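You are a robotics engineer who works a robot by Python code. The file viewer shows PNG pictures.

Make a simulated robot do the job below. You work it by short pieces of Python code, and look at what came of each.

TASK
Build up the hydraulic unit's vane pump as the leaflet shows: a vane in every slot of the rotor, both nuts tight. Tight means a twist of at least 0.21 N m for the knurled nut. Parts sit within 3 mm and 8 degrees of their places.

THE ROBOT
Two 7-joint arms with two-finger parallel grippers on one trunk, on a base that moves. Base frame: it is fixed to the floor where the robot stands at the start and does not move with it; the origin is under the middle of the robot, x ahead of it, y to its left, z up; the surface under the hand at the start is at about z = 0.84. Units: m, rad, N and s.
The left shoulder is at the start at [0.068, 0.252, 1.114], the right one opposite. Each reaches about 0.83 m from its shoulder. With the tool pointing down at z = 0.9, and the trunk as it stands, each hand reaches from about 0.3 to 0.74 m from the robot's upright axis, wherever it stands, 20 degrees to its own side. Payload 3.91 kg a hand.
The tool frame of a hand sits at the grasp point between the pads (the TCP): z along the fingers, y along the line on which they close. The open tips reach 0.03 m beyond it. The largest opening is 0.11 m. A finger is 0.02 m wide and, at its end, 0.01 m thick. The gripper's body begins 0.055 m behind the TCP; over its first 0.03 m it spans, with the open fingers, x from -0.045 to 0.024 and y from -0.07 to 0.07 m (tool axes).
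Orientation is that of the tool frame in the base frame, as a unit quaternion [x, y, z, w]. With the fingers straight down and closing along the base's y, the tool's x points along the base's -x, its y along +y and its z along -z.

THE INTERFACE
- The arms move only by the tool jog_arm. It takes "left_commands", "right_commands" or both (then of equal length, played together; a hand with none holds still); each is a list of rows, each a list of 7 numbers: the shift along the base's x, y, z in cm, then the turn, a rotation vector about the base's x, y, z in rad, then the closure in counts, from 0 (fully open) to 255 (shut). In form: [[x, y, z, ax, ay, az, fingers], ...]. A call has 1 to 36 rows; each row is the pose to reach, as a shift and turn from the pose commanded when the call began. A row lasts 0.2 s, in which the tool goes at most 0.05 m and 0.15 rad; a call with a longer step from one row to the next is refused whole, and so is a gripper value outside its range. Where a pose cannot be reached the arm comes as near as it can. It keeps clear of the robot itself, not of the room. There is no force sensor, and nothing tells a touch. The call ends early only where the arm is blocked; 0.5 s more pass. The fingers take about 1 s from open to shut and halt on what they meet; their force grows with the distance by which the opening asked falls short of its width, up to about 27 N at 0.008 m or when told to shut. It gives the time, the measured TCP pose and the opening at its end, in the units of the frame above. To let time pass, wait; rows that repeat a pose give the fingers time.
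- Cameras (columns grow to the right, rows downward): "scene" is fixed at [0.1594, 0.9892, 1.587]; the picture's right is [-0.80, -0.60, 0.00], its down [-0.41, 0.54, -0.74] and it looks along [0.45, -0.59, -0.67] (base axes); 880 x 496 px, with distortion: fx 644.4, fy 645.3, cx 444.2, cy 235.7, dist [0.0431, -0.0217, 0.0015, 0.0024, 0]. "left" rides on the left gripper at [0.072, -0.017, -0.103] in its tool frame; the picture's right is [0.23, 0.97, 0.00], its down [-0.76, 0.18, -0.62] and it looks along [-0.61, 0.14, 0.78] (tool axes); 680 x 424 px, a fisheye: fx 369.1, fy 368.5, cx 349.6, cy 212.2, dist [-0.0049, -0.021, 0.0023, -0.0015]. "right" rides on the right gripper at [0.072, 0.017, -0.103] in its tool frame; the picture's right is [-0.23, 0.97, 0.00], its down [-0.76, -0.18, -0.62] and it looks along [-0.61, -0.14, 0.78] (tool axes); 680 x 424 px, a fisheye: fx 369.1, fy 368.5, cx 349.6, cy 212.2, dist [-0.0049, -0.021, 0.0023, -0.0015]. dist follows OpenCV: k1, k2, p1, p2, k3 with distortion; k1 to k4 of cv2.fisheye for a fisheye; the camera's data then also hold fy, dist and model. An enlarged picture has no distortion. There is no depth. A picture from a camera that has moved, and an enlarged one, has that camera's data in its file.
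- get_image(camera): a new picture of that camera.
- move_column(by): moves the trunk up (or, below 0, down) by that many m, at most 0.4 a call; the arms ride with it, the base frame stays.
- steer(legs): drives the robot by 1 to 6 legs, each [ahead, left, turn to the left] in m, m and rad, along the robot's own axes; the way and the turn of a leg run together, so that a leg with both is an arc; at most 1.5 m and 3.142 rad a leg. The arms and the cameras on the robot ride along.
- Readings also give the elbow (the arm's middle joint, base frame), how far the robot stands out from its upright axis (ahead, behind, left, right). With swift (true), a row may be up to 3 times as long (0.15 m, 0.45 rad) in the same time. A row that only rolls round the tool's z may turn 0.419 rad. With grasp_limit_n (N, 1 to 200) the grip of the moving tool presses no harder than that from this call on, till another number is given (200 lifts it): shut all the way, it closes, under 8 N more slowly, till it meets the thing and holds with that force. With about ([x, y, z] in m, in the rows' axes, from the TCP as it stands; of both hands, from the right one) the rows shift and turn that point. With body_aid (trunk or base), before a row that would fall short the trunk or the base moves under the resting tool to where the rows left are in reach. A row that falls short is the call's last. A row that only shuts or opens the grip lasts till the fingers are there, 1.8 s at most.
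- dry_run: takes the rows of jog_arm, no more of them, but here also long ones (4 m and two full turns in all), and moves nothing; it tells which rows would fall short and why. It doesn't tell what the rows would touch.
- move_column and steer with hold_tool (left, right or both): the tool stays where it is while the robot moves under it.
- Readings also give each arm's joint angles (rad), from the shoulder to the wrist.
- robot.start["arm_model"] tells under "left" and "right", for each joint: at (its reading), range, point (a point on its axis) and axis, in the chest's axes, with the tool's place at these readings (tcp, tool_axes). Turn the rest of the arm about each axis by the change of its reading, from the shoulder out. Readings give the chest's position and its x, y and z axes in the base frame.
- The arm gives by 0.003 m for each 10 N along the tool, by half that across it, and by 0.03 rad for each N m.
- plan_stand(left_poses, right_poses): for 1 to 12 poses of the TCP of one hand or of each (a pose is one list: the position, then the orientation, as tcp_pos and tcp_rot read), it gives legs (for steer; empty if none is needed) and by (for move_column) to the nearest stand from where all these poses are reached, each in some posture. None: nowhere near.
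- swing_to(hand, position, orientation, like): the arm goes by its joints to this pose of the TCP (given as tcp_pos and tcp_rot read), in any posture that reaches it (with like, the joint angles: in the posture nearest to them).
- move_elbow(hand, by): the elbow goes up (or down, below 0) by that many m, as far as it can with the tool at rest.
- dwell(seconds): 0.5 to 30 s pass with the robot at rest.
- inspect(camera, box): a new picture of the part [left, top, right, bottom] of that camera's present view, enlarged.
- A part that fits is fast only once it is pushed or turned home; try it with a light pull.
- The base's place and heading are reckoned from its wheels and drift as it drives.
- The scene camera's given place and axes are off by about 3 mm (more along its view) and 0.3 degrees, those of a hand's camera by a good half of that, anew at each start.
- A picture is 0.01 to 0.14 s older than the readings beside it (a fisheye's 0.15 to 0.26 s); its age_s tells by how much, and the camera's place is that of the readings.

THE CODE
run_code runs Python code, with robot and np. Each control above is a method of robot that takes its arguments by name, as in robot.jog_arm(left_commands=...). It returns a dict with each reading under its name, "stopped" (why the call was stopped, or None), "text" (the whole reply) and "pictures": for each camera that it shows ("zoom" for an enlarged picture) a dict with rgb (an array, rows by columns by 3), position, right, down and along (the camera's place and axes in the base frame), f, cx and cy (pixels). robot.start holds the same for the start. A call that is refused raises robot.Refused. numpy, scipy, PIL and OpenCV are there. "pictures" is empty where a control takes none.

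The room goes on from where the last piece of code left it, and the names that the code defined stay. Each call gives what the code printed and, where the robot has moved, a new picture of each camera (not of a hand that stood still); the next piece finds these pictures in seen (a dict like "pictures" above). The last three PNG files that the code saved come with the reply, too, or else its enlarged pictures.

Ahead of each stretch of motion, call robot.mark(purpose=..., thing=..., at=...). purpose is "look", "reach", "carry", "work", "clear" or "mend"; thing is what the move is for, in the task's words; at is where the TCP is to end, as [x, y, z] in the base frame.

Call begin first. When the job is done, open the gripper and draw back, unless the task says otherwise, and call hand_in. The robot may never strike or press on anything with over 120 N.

Request:
begin()

```text
The code runs in /workdir/runs/start0.
t: 0.0
left_tcp_pos: [0.3501, 0.4691, 1.1608]
left_tcp_rot: [-0.001, 1.0, 0.0, 0.0]
left_gripper_width: 0.1099
left_joint angles: [0.731, 2.051, 0.148, 1.873, 2.147, -1.775, 0.344]
left_elbow: [0.0623, 0.5442, 1.2717]
right_tcp_pos: [0.2997, 0.0068, 1.1561]
right_tcp_rot: [0.0, 1.0, 0.0, -0.001]
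right_gripper_width: 0.1101
right_joint angles: [2.37, 0.117, -1.084, 1.92, -1.086, 1.929, -1.176]
right_elbow: [0.3824, -0.2651, 1.2273]
trunk travel left (down, up): [-0.378, 0.136]
robot x, y, heading: [0.0035, 0.0006, 0.002]
stands out: [0.457, 0.299, 0.621, 0.336]
chest position: [0.0509, 0.0013, 1.1234]
chest axes: [[0.877, 0.0, -0.4805], [0.0, 1.0, 0.0], [0.4805, 0.0, 0.877]]
at 0 s; pictures: scene, right, left
```

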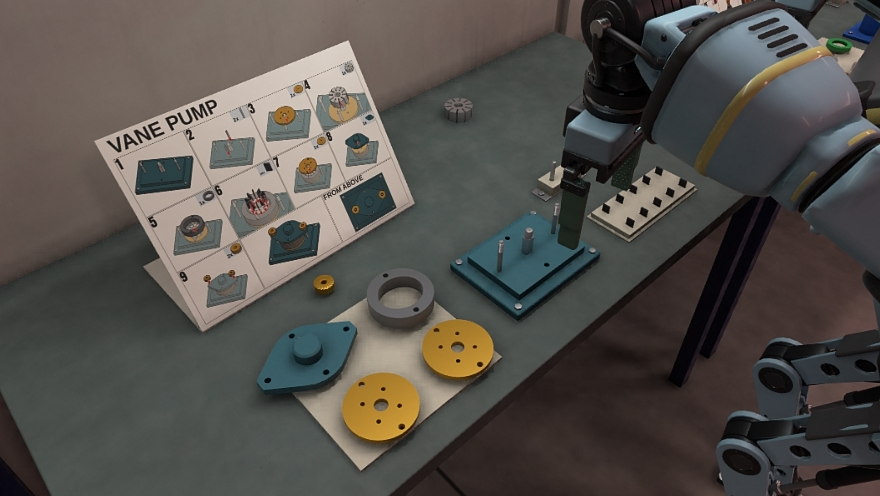

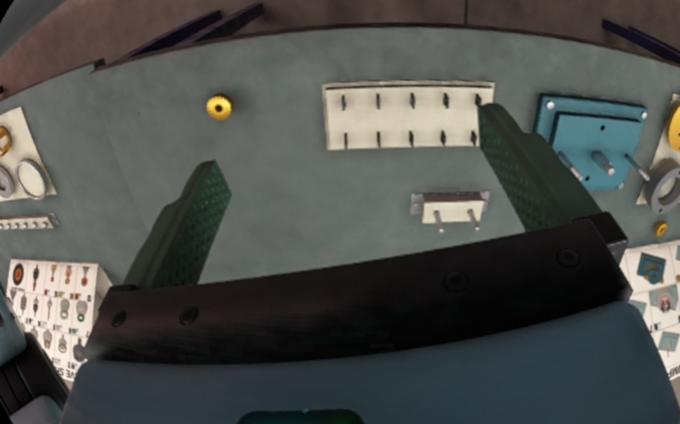

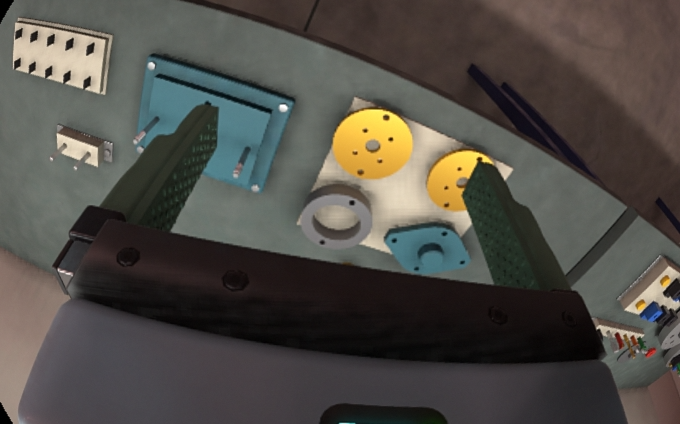

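```python
from PIL import Image
import cv2
print(robot.start.keys())
print(robot.start['arm_model'])
def zoom(cam, box, name=None):
    r = robot.inspect(camera=cam, box=box)
    p = r['pictures']['zoom']
    if name: Image.fromarray(p['rgb']).save(name)
    return p
z1=zoom('scene',[90,30,430,340],'a.png')
print({k:(v if k!='rgb' else v.shape) for k,v in z1.items()})
z2=zoom('scene',[100,90,270,230],'b.png')
z3=zoom('scene',[240,45,410,185],'c.png')
```

```text
dict_keys(['stopped', 'text', 't', 'left_tcp_pos', 'left_tcp_rot', 'left_gripper_width', 'left_joint angles', 'left_elbow', 'right_tcp_pos', 'right_tcp_rot', 'right_gripper_width', 'right_joint angles', 'right_elbow', 'trunk travel left (down, up)', 'robot x, y, heading', 'stands out', 'chest position', 'chest axes', 'pictures', 'arm_model'])
{'left': {'at': [0.73112, 2.05059, 0.14783, 1.87239, 2.14728, -1.77448, 0.34366], 'range': [[-1.15192, 2.96706], [-0.40143, 2.56563], [-2.56563, 2.56563], [0.03491, 2.51327], [-2.86234, 2.86234], [-2.00713, 2.00713], [-3.00197, 3.00197]], 'point': [[0.02, 0.182, 0.0], [0.02, 0.252, 0.0], [-0.0108, 0.3406, 0.0343], [-0.0631, 0.5452, 0.1371], [0.0038, 0.5377, 0.2148], [0.1524, 0.4691, 0.3446], [0.1789, 0.4691, 0.2964]], 'axis': [[0.0, -1.0, 0.0], [0.7445, 0.0, 0.6677], [0.3082, -0.8871, -0.3436], [0.6955, 0.4565, -0.5548], [-0.7113, 0.3284, -0.6215], [-0.294, -0.9421, -0.1614], [-0.4815, 0.0001, 0.8765]], 'slides': [False, False, False, False, False, False, False], 'tcp': [0.2439, 0.4691, 0.1781], 'tool_axes': [[-0.8765, -0.0018, -0.4815], [-0.0015, 1.0, -0.0009], [0.4815, -0.0001, -0.8765]]}, 'right': {'at': [2.37068, 0.11764, -1.08385, 1.91916, -1.08542, 1.92789, -1.17688], 'range': [[-1.15192, 2.96706], [-0.40143, 2.56563], [-2.56563, 2.56563], [0.03491, 2.51327], [-2.86234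, 2.86234], [-2.00713, 2.00713], [-3.00197, 3.00197]], 'point': [[0.02, -0.182, 0.0], [0.02, -0.252, 0.0], [0.0891, -0.2637, 0.0711], [0.2424, -0.2647, 0.2491], [0.2117, -0.174, 0.2864], [0.1106, 0.0067, 0.3142], [0.1371, 0.0067, 0.266]], 'axis': [[0.0, -1.0, 0.0], [0.7172, 0.0, -0.6968], [0.692, -0.1174, 0.7123], [-0.6721, -0.4647, 0.5764], [-0.4837, 0.865, 0.1334], [-0.8094, -0.3841, -0.4442], [0.4811, 0.0001, -0.8767]], 'slides': [False, False, False, False, False, False, False], 'tcp': [0.202, 0.0067, 0.1476], 'tool_axes': [[-0.8767, -0.0003, -0.4811], [-0.0003, 1.0, 0.0], [0.4811, 0.0001, -0.8767]]}}
{'position': array([0.1594, 0.9892, 1.587 ]), 'right': array([-0.7969, -0.6041,  0.    ]), 'down': array([-0.4073,  0.5373, -0.7385]), 'along': array([ 0.4461, -0.5885, -0.6742]), 'f': 1037.7, 'cx': 734.6, 'cy': 329.8, 'age_s': 0.049, 'rgb': (497, 880, 3)}
at 0 s; pictures: a.png, b.png, c.png
```

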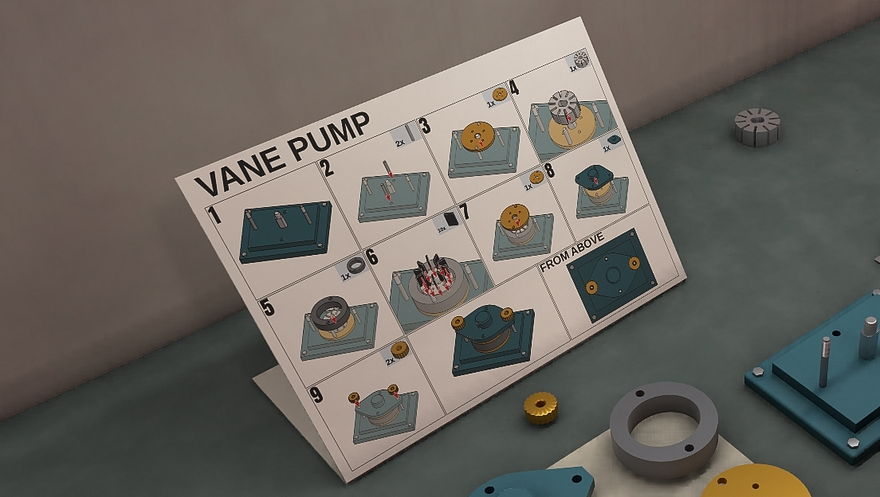

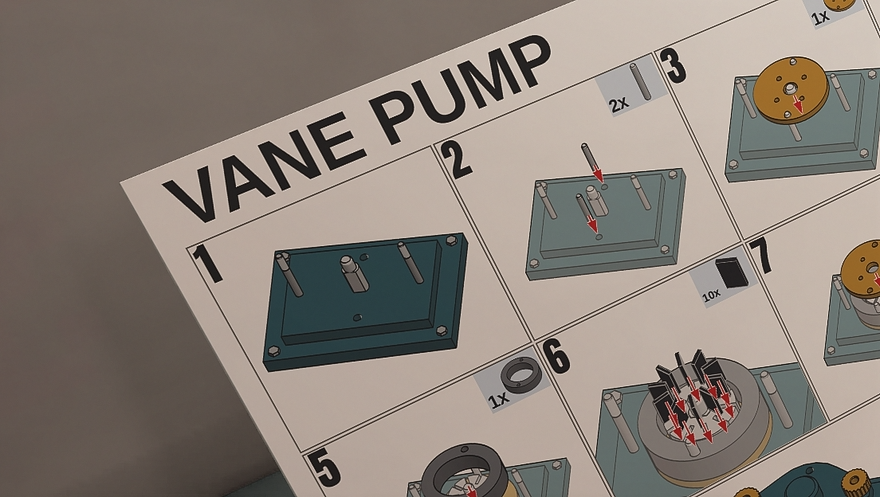

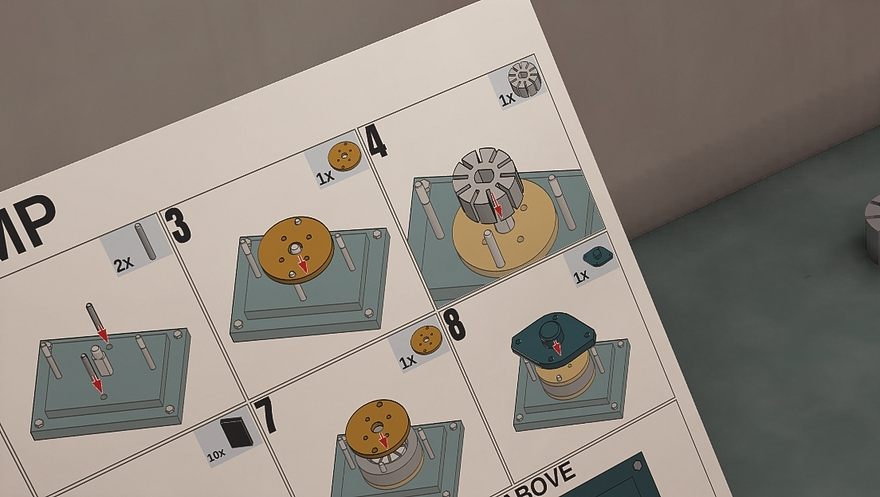

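```python
z=zoom('scene',[160,175,300,265],'a.png')
z=zoom('scene',[180,200,340,320],'b.png')
z=zoom('scene',[280,125,410,240],'c.png')
```

```text
at 0 s; pictures: a.png, b.png, c.png
```

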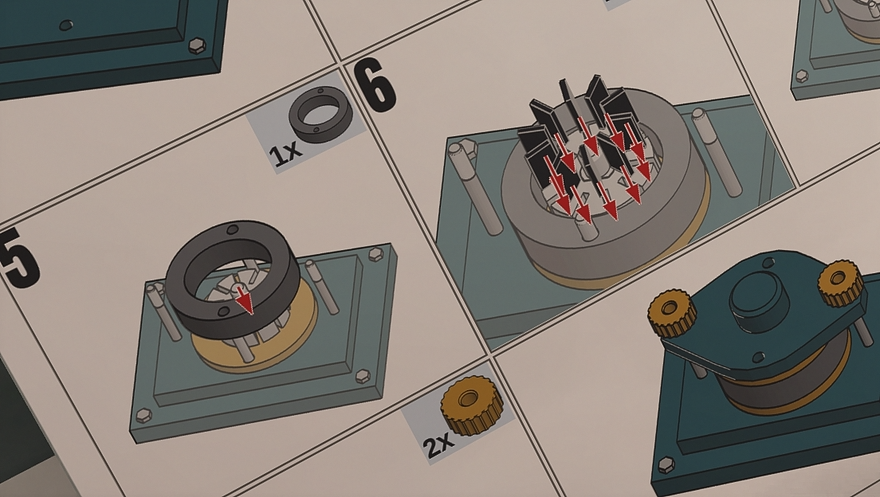

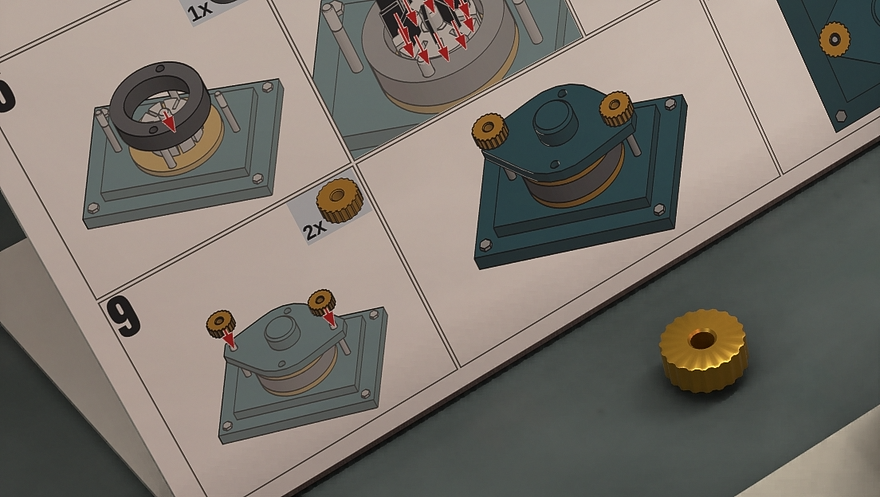

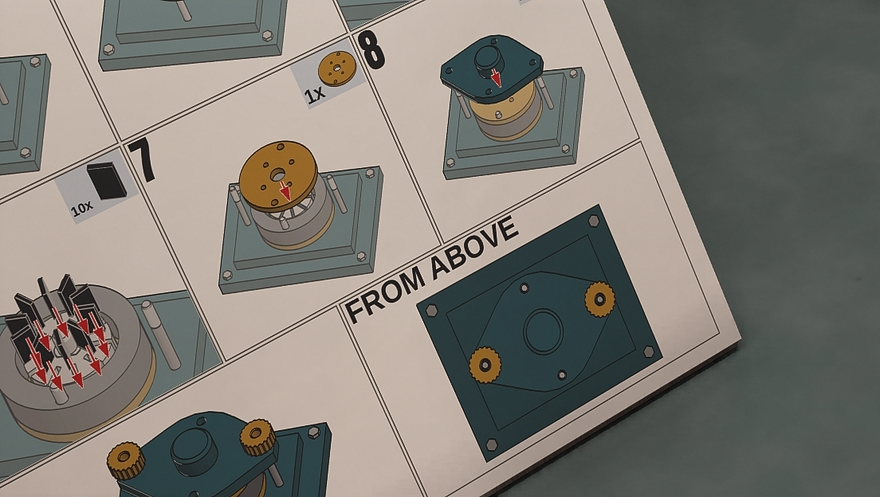

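```python
z=zoom('scene',[440,190,620,325],'a.png')
z=zoom('scene',[240,255,520,475],'b.png')
z=zoom('scene',[510,140,710,250],'c.png')
```

```text
at 0 s; pictures: a.png, b.png, c.png
```

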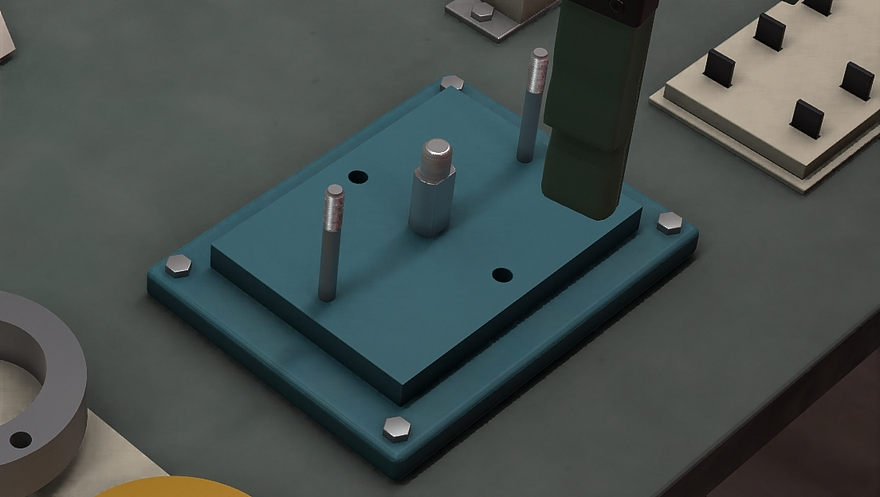

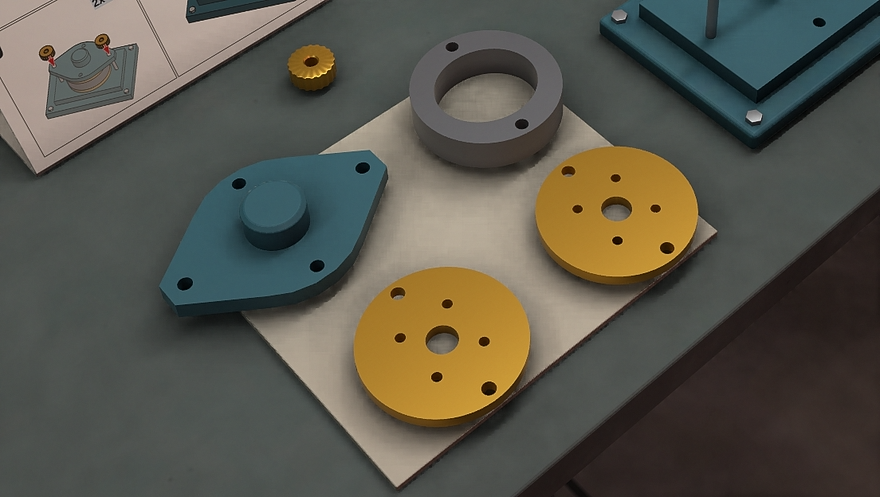

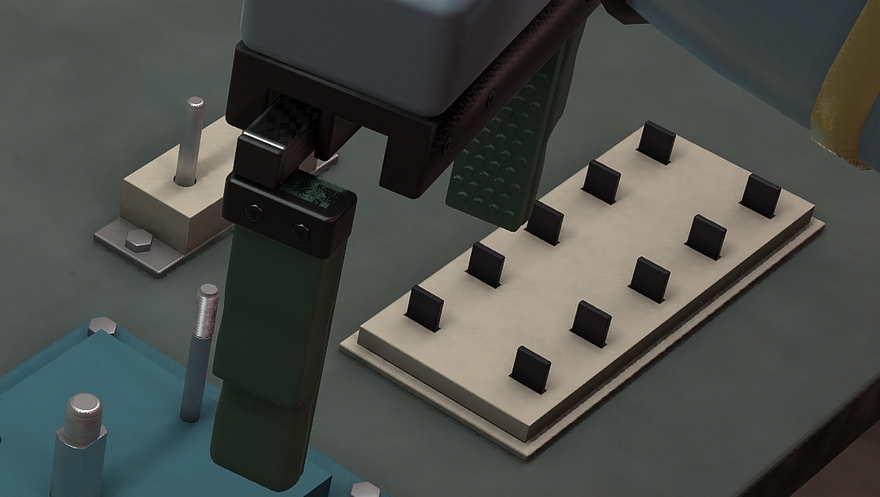

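```python
zr=zoom('scene',[425,88,495,130],'a.png')
zs=zoom('scene',[485,195,575,280],'b.png')
zv=zoom('scene',[590,180,690,240],'c.png')
print({k:(v if k!='rgb' else v.shape) for k,v in zr.items()})
for c in ['scene','left','right']:
    print(c,{k:(v if k!='rgb' else v.shape) for k,v in robot.start['pictures'][c].items()})
```

```text
{'position': array([0.1594, 0.9892, 1.587 ]), 'right': array([-0.7969, -0.6041,  0.    ]), 'down': array([-0.4073,  0.5373, -0.7385]), 'along': array([ 0.4461, -0.5885, -0.6742]), 'f': 7639.7, 'cx': 253.8, 'cy': 1747.1, 'age_s': 0.049, 'rgb': (497, 880, 3)}
scene {'position': array([0.1594, 0.9892, 1.587 ]), 'right': array([-0.7969, -0.6041,  0.    ]), 'down': array([-0.4073,  0.5373, -0.7385]), 'along': array([ 0.4461, -0.5885, -0.6742]), 'f': 644.4, 'cx': 444.2, 'cy': 235.7, 'fy': 645.3, 'dist': array([ 0.0431, -0.0217,  0.0015,  0.0024,  0.    ]), 'model': 'radial', 'age_s': 0.049, 'rgb': (496, 880, 3)}
left {'position': array([0.2777, 0.4524, 1.2668]), 'right': array([-2.286e-01,  9.735e-01, -7.000e-04]), 'down': array([0.7603, 0.179 , 0.6245]), 'along': array([ 0.6081,  0.1422, -0.7811]), 'f': 369.1, 'cx': 349.6, 'cy': 212.2, 'fy': 368.5, 'dist': array([-0.0049, -0.021 ,  0.0023, -0.0015]), 'model': 'fisheye', 'age_s': 0.219, 'rgb': (424, 680, 3)}
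right {'position': array([0.2262, 0.0236, 1.259 ]), 'right': array([2.257e-01, 9.742e-01, 8.000e-04]), 'down': array([ 0.7611, -0.1769,  0.624 ]), 'along': array([ 0.6081, -0.1403, -0.7815]), 'f': 369.1, 'cx': 349.6, 'cy': 212.2, 'fy': 368.5, 'dist': array([-0.0049, -0.021 ,  0.0023, -0.0015]), 'model': 'fisheye', 'age_s': 0.221, 'rgb': (424, 680, 3)}
at 0 s; pictures: a.png, b.png, c.png
```

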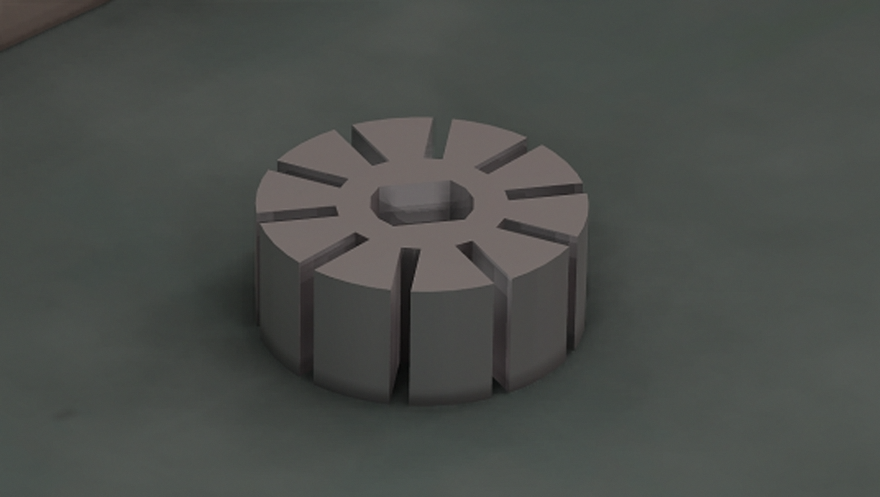

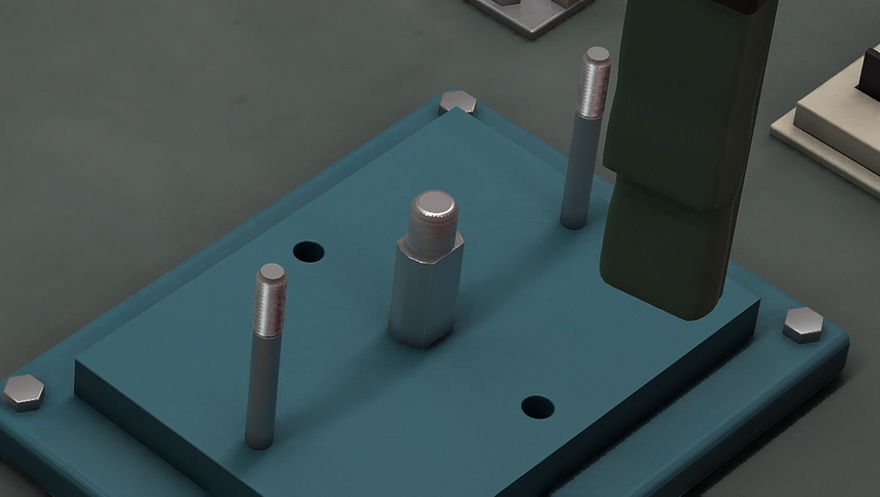

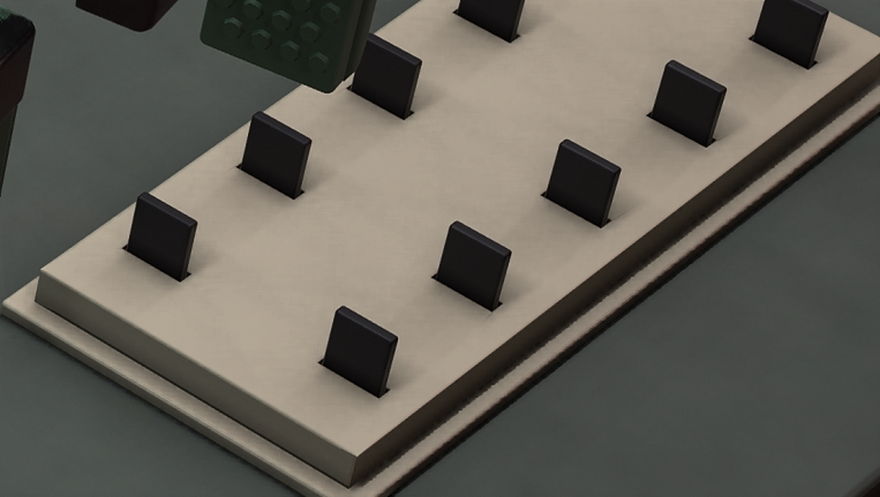

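```python
z=zoom('right',[310,70,510,170],'a.png')
print({k:(v if k!='rgb' else v.shape) for k,v in z.items()})
z=zoom('right',[390,170,510,250],'b.png')
z=zoom('left',[120,40,310,200],'c.png')
```

```text
{'position': array([0.2262, 0.0236, 1.259 ]), 'right': array([2.257e-01, 9.742e-01, 8.000e-04]), 'down': array([ 0.7611, -0.1769,  0.624 ]), 'along': array([ 0.6081, -0.1403, -0.7815]), 'f': 1119.9, 'cx': 126.9, 'cy': 649.8, 'age_s': 0.221, 'rgb': (680, 680, 3)}
at 0 s; pictures: a.png, b.png, c.png
```

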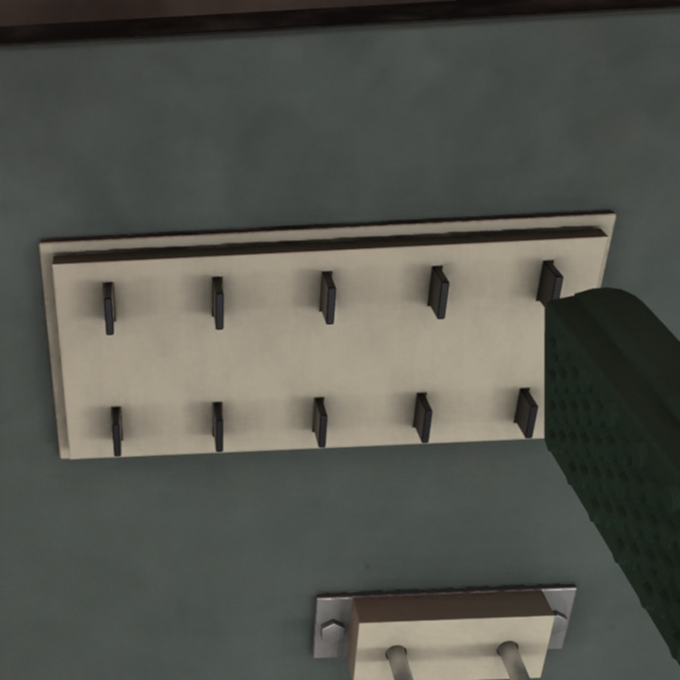

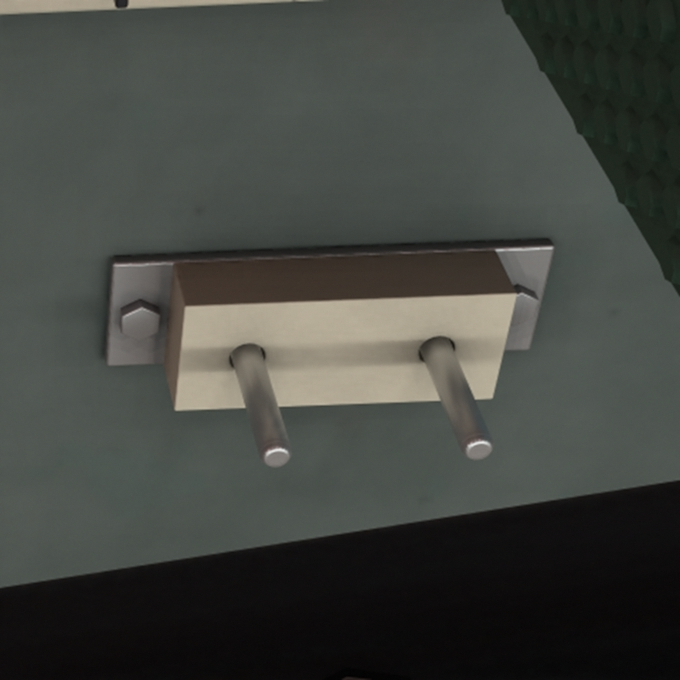

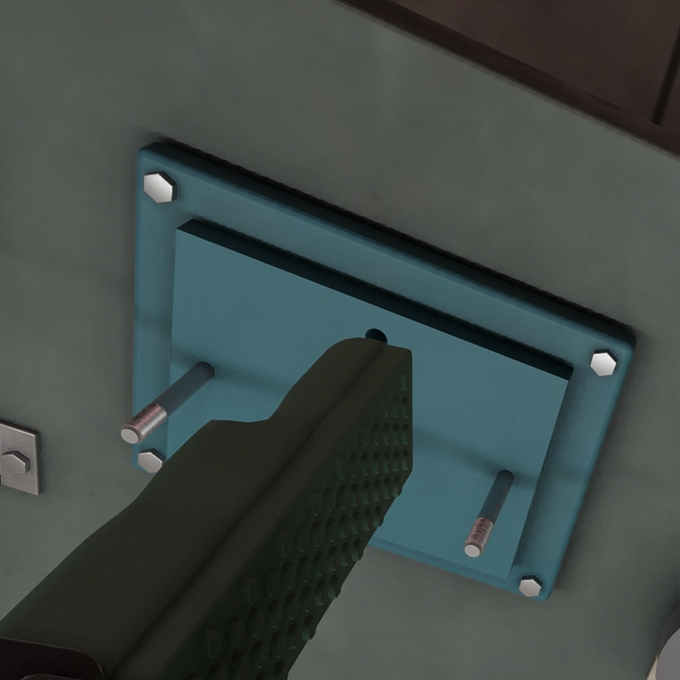

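```python
import pickle, os
from scipy.spatial.transform import Rotation as Rot
from scipy.optimize import least_squares
from PIL import ImageDraw
def camR(p):
    M=np.stack([p['right'],p['down'],p['along']],1).astype(float)
    U,_,Vt=np.linalg.svd(M); return U@Vt
def ray(p,uv):
    uv=np.asarray(uv,float).reshape(-1,2)
    fy=p.get('fy',p['f'])
    K=np.array([[p['f'],0,p['cx']],[0,fy,p['cy']],[0,0,1]])
    m=p.get('model')
    if m=='fisheye': n=cv2.fisheye.undistortPoints(uv.reshape(-1,1,2),K,np.array(p['dist'],float)).reshape(-1,2)
    elif m=='radial': n=cv2.undistortPoints(uv.reshape(-1,1,2),K,np.array(p['dist'],float)).reshape(-1,2)
    else: n=np.stack([(uv[:,0]-p['cx'])/p['f'],(uv[:,1]-p['cy'])/fy],1)
    d=np.c_[n,np.ones(len(n))]@camR(p).T
    return d/np.linalg.norm(d,axis=1,keepdims=True)
def proj(p,X):
    X=np.asarray(X,float).reshape(-1,3)
    c=(X-p['position'])@camR(p)
    fy=p.get('fy',p['f']); m=p.get('model')
    x=c[:,0]/c[:,2]; y=c[:,1]/c[:,2]
    if m=='fisheye':
        r=np.hypot(c[:,0],c[:,1]); th=np.arctan2(r,c[:,2]); k=p['dist']
        td=th*(1+k[0]*th**2+k[1]*th**4+k[2]*th**6+k[3]*th**8)
        x=c[:,0]/np.maximum(r,1e-12)*td; y=c[:,1]/np.maximum(r,1e-12)*td
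    elif m=='radial':
        k1,k2,p1,p2,k3=p['dist']; r2=x*x+y*y; s=1+k1*r2+k2*r2**2+k3*r2**3
        x,y=x*s+2*p1*x*y+p2*(r2+2*x*x), y*s+p1*(r2+2*y*y)+2*p2*x*y
    return np.stack([x*p['f']+p['cx'],y*fy+p['cy']],1)
def onz(p,uv,z):
    d=ray(p,uv); t=(z-p['position'][2])/d[:,2]
    return p['position']+d*t[:,None]
def tri(obs):
    A=np.zeros((3,3)); b=np.zeros(3)
    for p,uv in obs:
        d=ray(p,uv)[0]; M=np.eye(3)-np.outer(d,d); A+=M; b+=M@p['position']
    X=np.linalg.solve(A,b)
    return X,[round(1000*np.linalg.norm(np.cross(ray(p,uv)[0],X-p['position'])),2) for p,uv in obs]
np.set_printoptions(precision=4,suppress=True,linewidth=160)
S0=robot.start['pictures']
bR=zoom('right',[530,85,660,205],'a.png')
bL=zoom('left',[120,40,310,200],'b.png')
bS=zoom('scene',[445,200,610,320],'c.png')
```

```text
at 0 s; pictures: a.png, b.png, c.png
```

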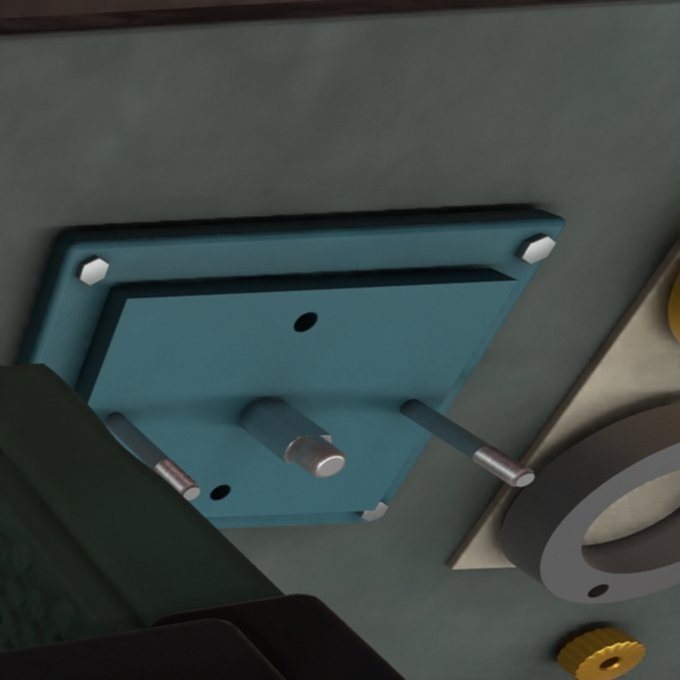

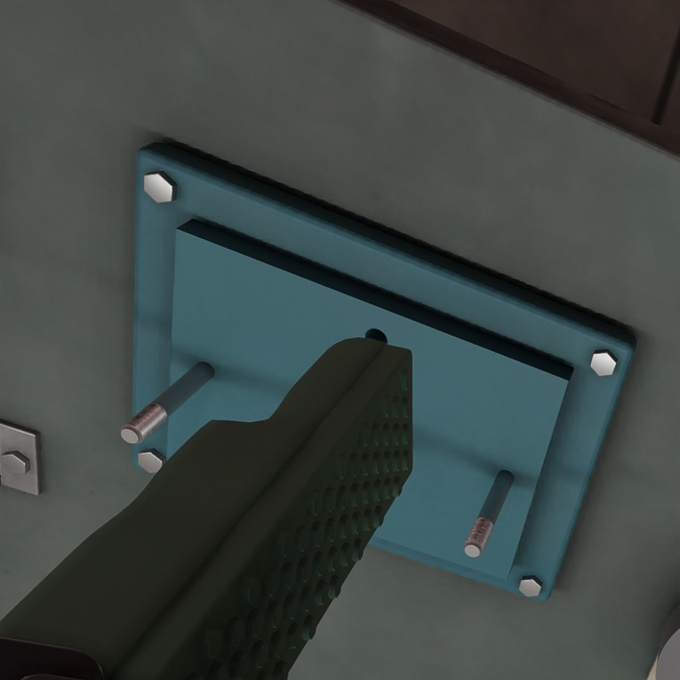

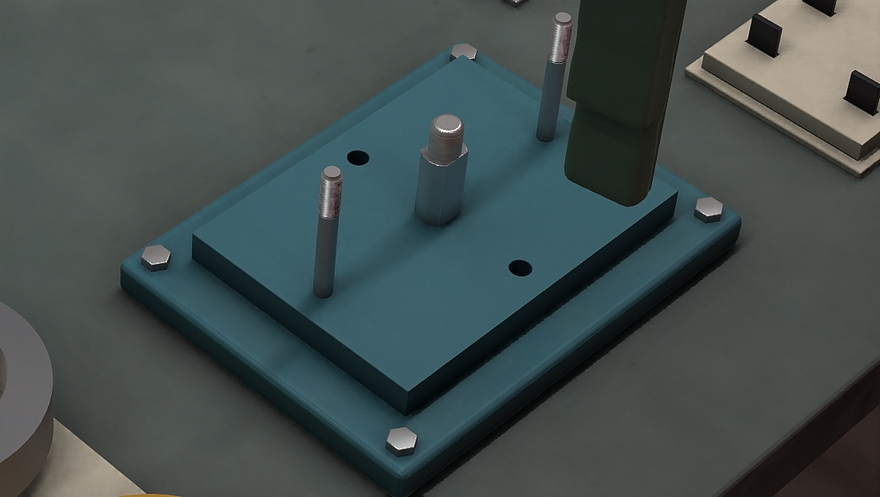

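```python
pts={
'boltNR':[(bR,(94,270)),(bL,(158,187)),(bS,(708,208))],
'boltNL':[(bR,(538,249)),(bL,(603,363)),(bS,(401,440))],
'boltFL':[(bR,(374,511)),(bL,(531,587)),(bS,(156,256))],
'boltFR':[(bL,(149,461)),(bS,(463,50))],
'studR':[(bR,(192,492)),(bL,(129,436)),(bS,(563,18))],
'studL':[(bR,(524,479)),(bL,(472,550)),(bS,(332,172))],
'shaft':[(bR,(331,465)),(bS,(448,123))],
'holeN':[(bR,(305,321)),(bS,(520,268))],
'holeF':[(bR,(220,492)),(bS,(357,157))],
'cornNL':[(bR,(517,281)),(bL,(570,380)),(bS,(408,391))],
'cornNR':[(bR,(128,298)),(bL,(177,229)),(bS,(678,192))],
}
for k,o in pts.items(): print(k,*tri(o))
def ortho(p,z,xr,yr,res=0.0005,grid=0.01):
    # picture: up=+x, left=+y
    xs=np.arange(xr[1],xr[0],-res); ys=np.arange(yr[1],yr[0],-res)
    Y,X=np.meshgrid(ys,xs)
    uv=proj(p,np.stack([X.ravel(),Y.ravel(),np.full(X.size,z)],1)).astype(np.float32)
    im=cv2.remap(p['rgb'],uv[:,0].reshape(X.shape),uv[:,1].reshape(X.shape),cv2.INTER_CUBIC)
    return im
im=ortho(S0['scene'],0.845,(0.2,0.9),(-0.2,0.9),0.001)
Image.fromarray(im).save('a.png')
```

```text
boltNR [0.4265 0.2384 0.8604] [np.float64(0.92), np.float64(0.5), np.float64(0.88)]
boltNL [0.4577 0.4135 0.8607] [np.float64(0.57), np.float64(0.37), np.float64(0.73)]
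boltFL [0.5836 0.3911 0.8604] [np.float64(0.45), np.float64(0.89), np.float64(0.89)]
boltFR [0.5516 0.2171 0.8631] [np.float64(1.03), np.float64(1.03)]
studR [0.4939 0.2518 0.9322] [np.float64(1.0), np.float64(0.71), np.float64(0.85)]
studL [0.5165 0.3775 0.9322] [np.float64(0.63), np.float64(0.64), np.float64(0.9)]
shaft [0.5048 0.3141 0.9172] [np.float64(0.81), np.float64(0.81)]
holeN [0.4636 0.3215 0.8712] [np.float64(0.81), np.float64(0.81)]
holeF [0.5465 0.3068 0.8712] [np.float64(0.89), np.float64(0.89)]
cornNL [0.464  0.401  0.8711] [np.float64(0.59), np.float64(1.13), np.float64(1.03)]
cornNR [0.4366 0.2483 0.8709] [np.float64(0.83), np.float64(0.9), np.float64(0.79)]
at 0 s; pictures: a.png
```

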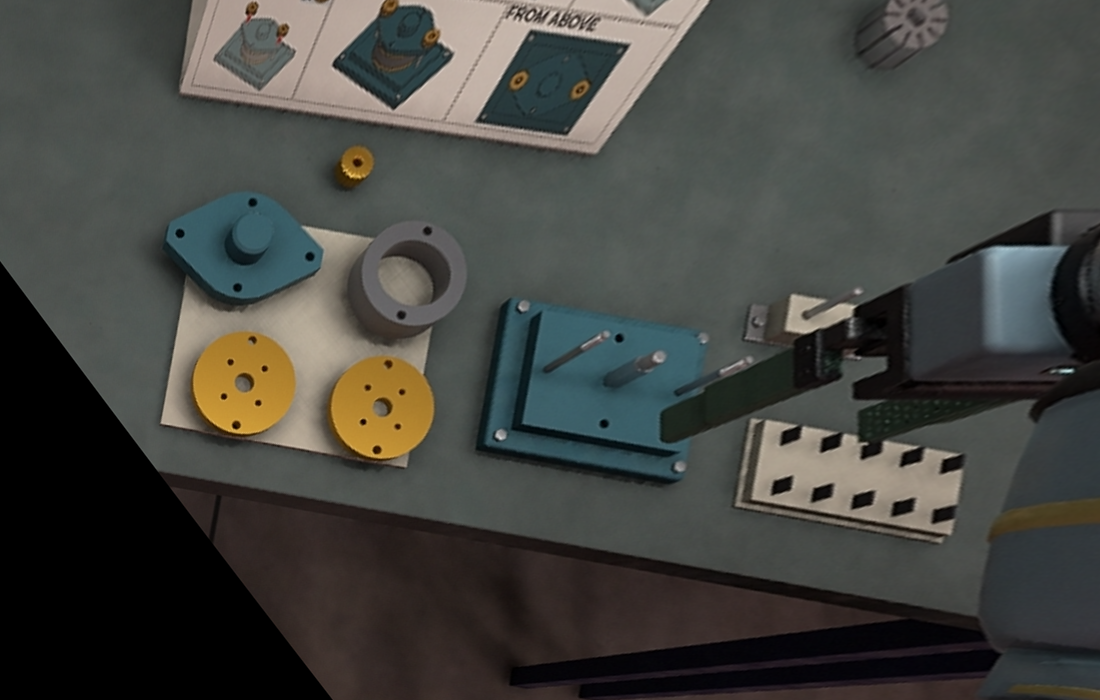

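```python
pL=zoom('left',[285,85,525,285],'a.png')
p1S=zoom('scene',[410,312,510,385],'b.png')
p2S=zoom('scene',[330,368,435,448],'c.png')
```

```text
at 0 s; pictures: a.png, b.png, c.png
```

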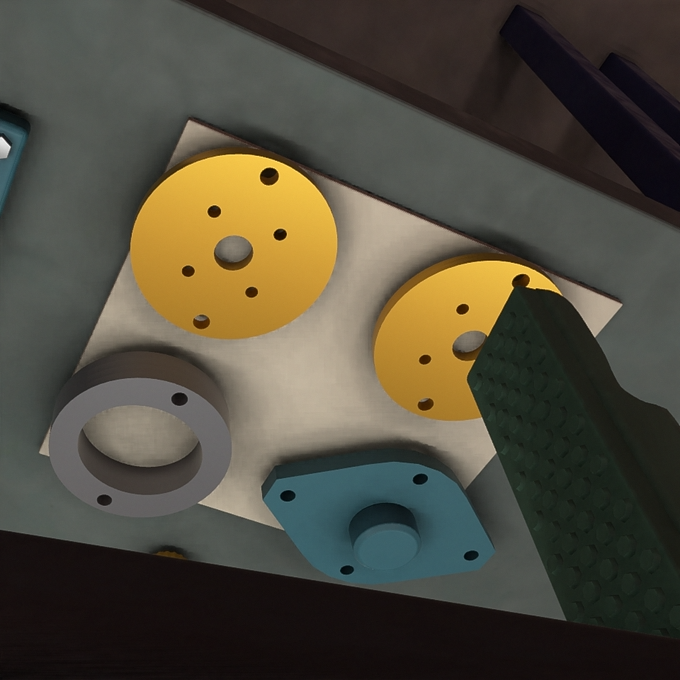

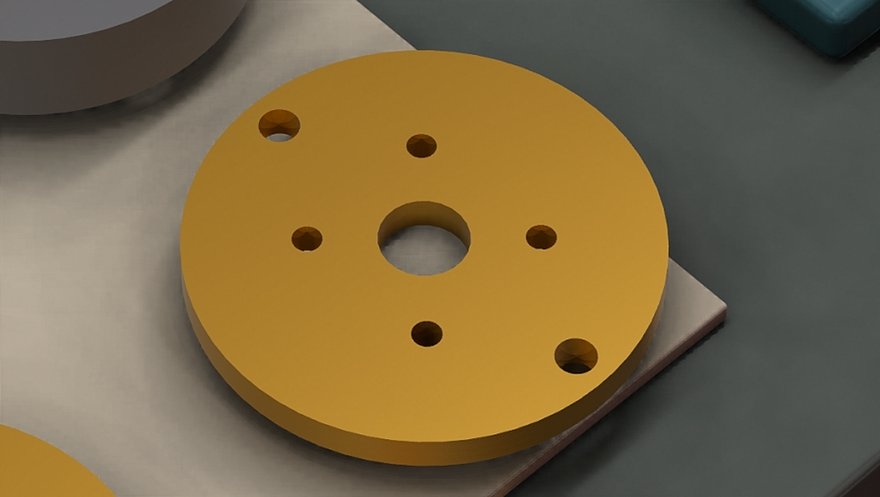

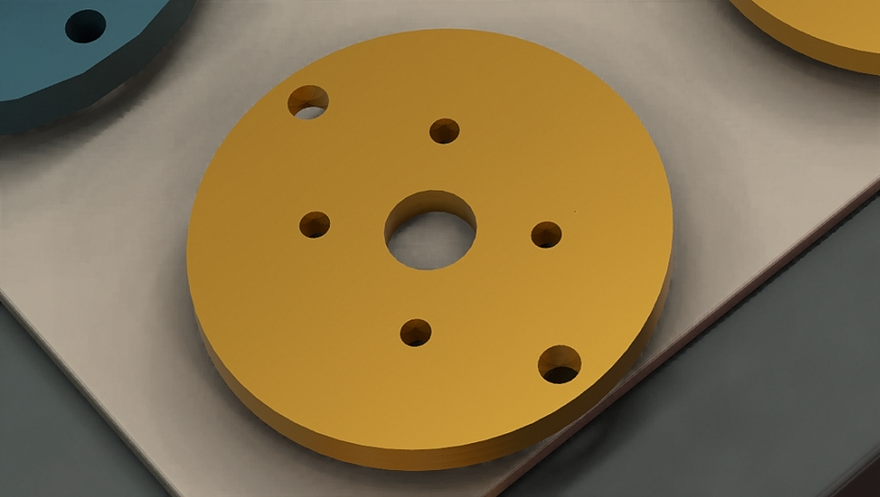

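```python
rS=zoom('scene',[355,262,445,335],'a.png')
cS=zoom('scene',[250,312,365,400],'b.png')
n2R=zoom('right',[185,75,255,145],'c.png')
```

```text
at 0 s; pictures: a.png, b.png, c.png
```

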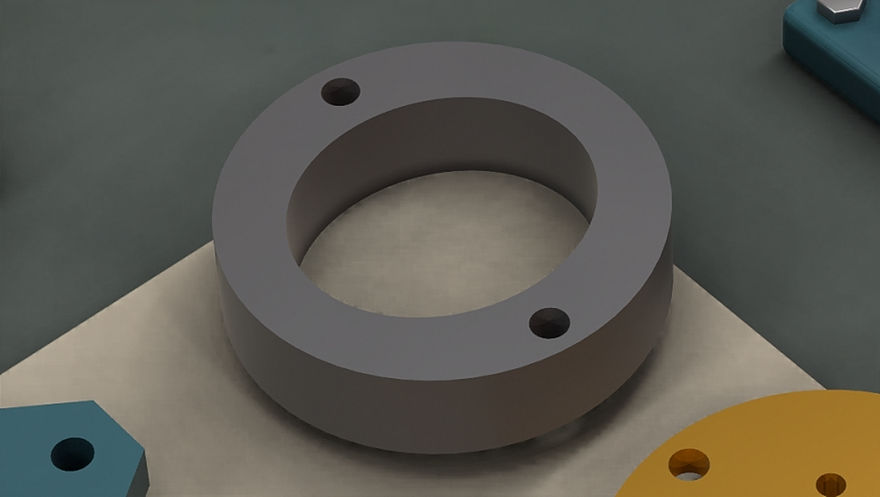

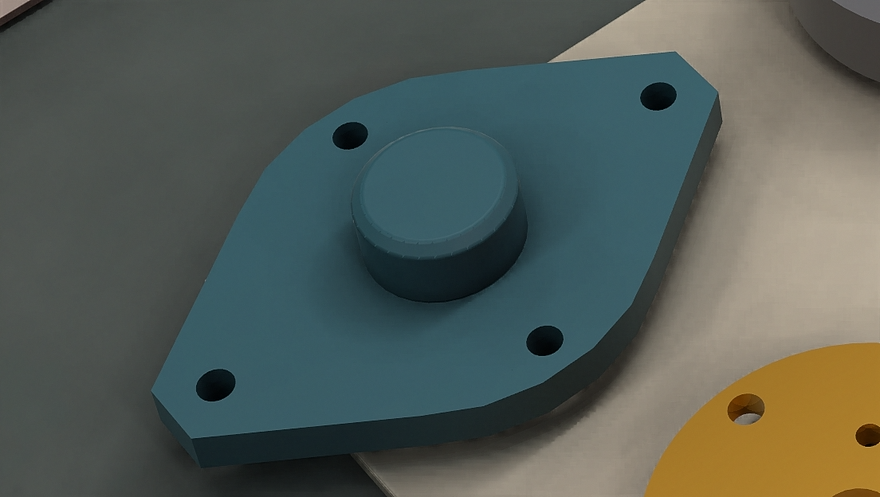

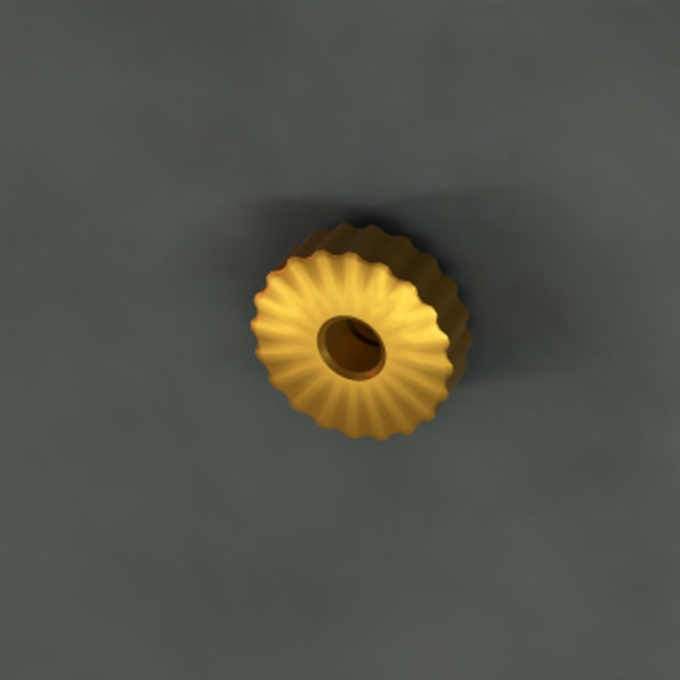

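```python
pts={
'p1c':[(pL,(233,252)),(p1S,(424,238))],
'p1N':[(pL,(269,176)),(p1S,(576,356))],
'p1F':[(pL,(201,321)),(p1S,(279,125))],
'p2N':[(pL,(521,282)),(p2S,(559,364))],
'p2F':[(pL,(425,404)),(p2S,(308,102))],
'rN':[(pL,(179,399)),(rS,(549,323))],
'rF':[(pL,(104,500)),(rS,(340,92))],
'cN':[(pL,(420,479)),(cS,(544,340))],
'cF':[(pL,(347,570)),(cS,(350,135))],
'cR':[(pL,(288,496)),(cS,(658,96))],
'cL':[(pL,(471,555)),(cS,(215,385))],
'cboss':[(pL,(385,547)),(cS,(435,186))],
'matNR':[(pL,(188,121)),(p1S,(726,305))],
}
for k,o in pts.items(): 
    X,e=tri(o); print(k,X,np.array(e))
pinR=zoom('right',[400,175,500,245],'a.png')
pinL=zoom('left',[40,110,125,185],'b.png')
pinS=zoom('scene',[520,150,600,210],'c.png')
```

```text
p1c [0.4835 0.5301 0.8636] [0.52 0.52]
p1N [0.442  0.5356 0.8641] [0.3 0.3]
p1F [0.525  0.5247 0.8637] [0.61 0.61]
p2N [0.4666 0.6725 0.8637] [0.28 0.28]
p2F [0.549  0.6566 0.8629] [0.53 0.53]
rN [0.564  0.5225 0.8797] [0.54 0.54]
rF [0.6441 0.4978 0.8794] [0.6 0.6]
cN [0.598  0.6731 0.867 ] [0.69 0.69]
cF [0.6802 0.6584 0.8671] [0.79 0.79]
cR [0.6276 0.6031 0.8676] [0.62 0.62]
cL [0.6505 0.7286 0.8665] [0.87 0.87]
cboss [0.6398 0.6647 0.884 ] [1.06 1.06]
matNR [0.4317 0.4954 0.8467] [0.02 0.02]
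at 0 s; pictures: a.png, b.png, c.png
```

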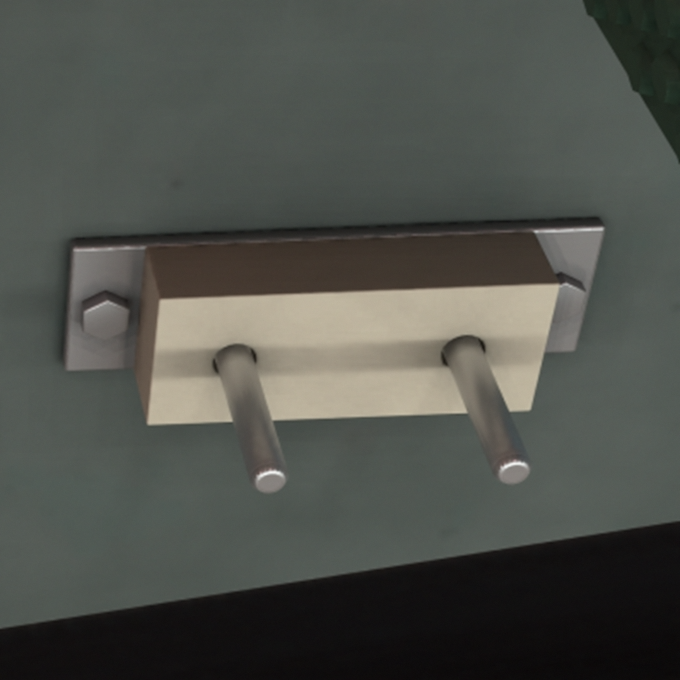

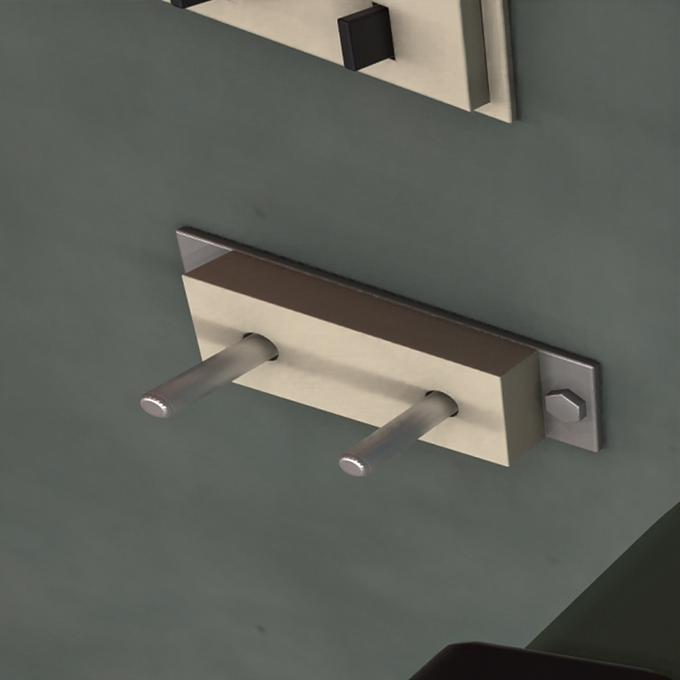

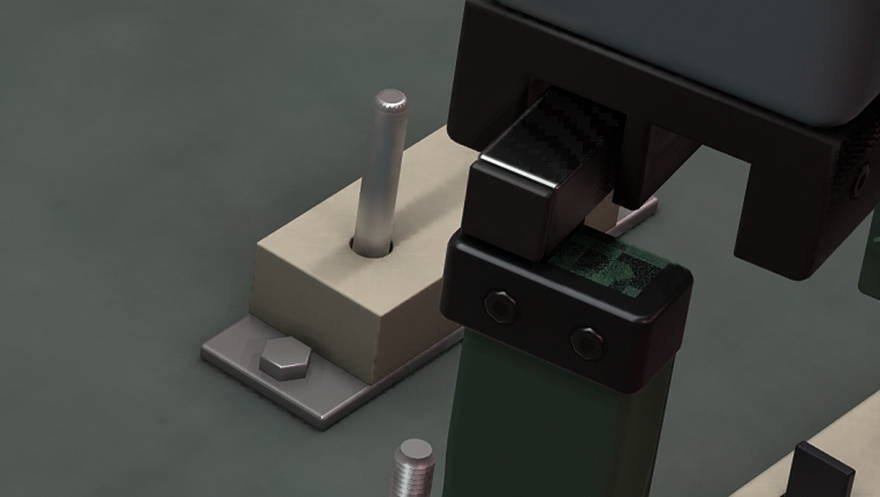

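```python
pts={
'pinLtop':[(pinR,(513,471)),(pinL,(352,466)),(pinS,(391,98))],
'pinRtop':[(pinR,(270,480)),(pinL,(153,406))],
'pinLhole':[(pinR,(463,352)),(pinL,(441,403)),(pinS,(372,244))],
'pinRhole':[(pinR,(235,360)),(pinL,(260,347))],
'blkNL':[(pinR,(559,284)),(pinL,(501,377)),(pinS,(380,316))],
'blkFL':[(pinR,(531,409)),(pinL,(508,466)),(pinS,(257,243))],
'blkNR':[(pinR,(160,298)),(pinL,(182,275))],
}
for k,o in pts.items(): 
    X,e=tri(o); print(k,X,np.array(e))
vR=zoom('right',[320,70,500,160],'a.png')
vL=zoom('left',[5,10,120,105],'b.png')
vS=zoom('scene',[582,160,702,245],'c.png')
```

```text
pinLtop [0.5721 0.1198 0.9042] [0.92 0.93 1.22]
pinRtop [0.5636 0.0706 0.9032] [0.48 0.48]
pinLhole [0.5717 0.1199 0.8651] [0.8 0.9 1.1]
pinRhole [0.5636 0.0708 0.8638] [0.67 0.67]
blkNL [0.5578 0.1405 0.8645] [0.76 1.06 1.17]
blkFL [0.5923 0.1345 0.8648] [0.89 0.79 1.06]
blkNR [0.543  0.0564 0.8634] [0.7 0.7]
at 0 s; pictures: a.png, b.png, c.png
```

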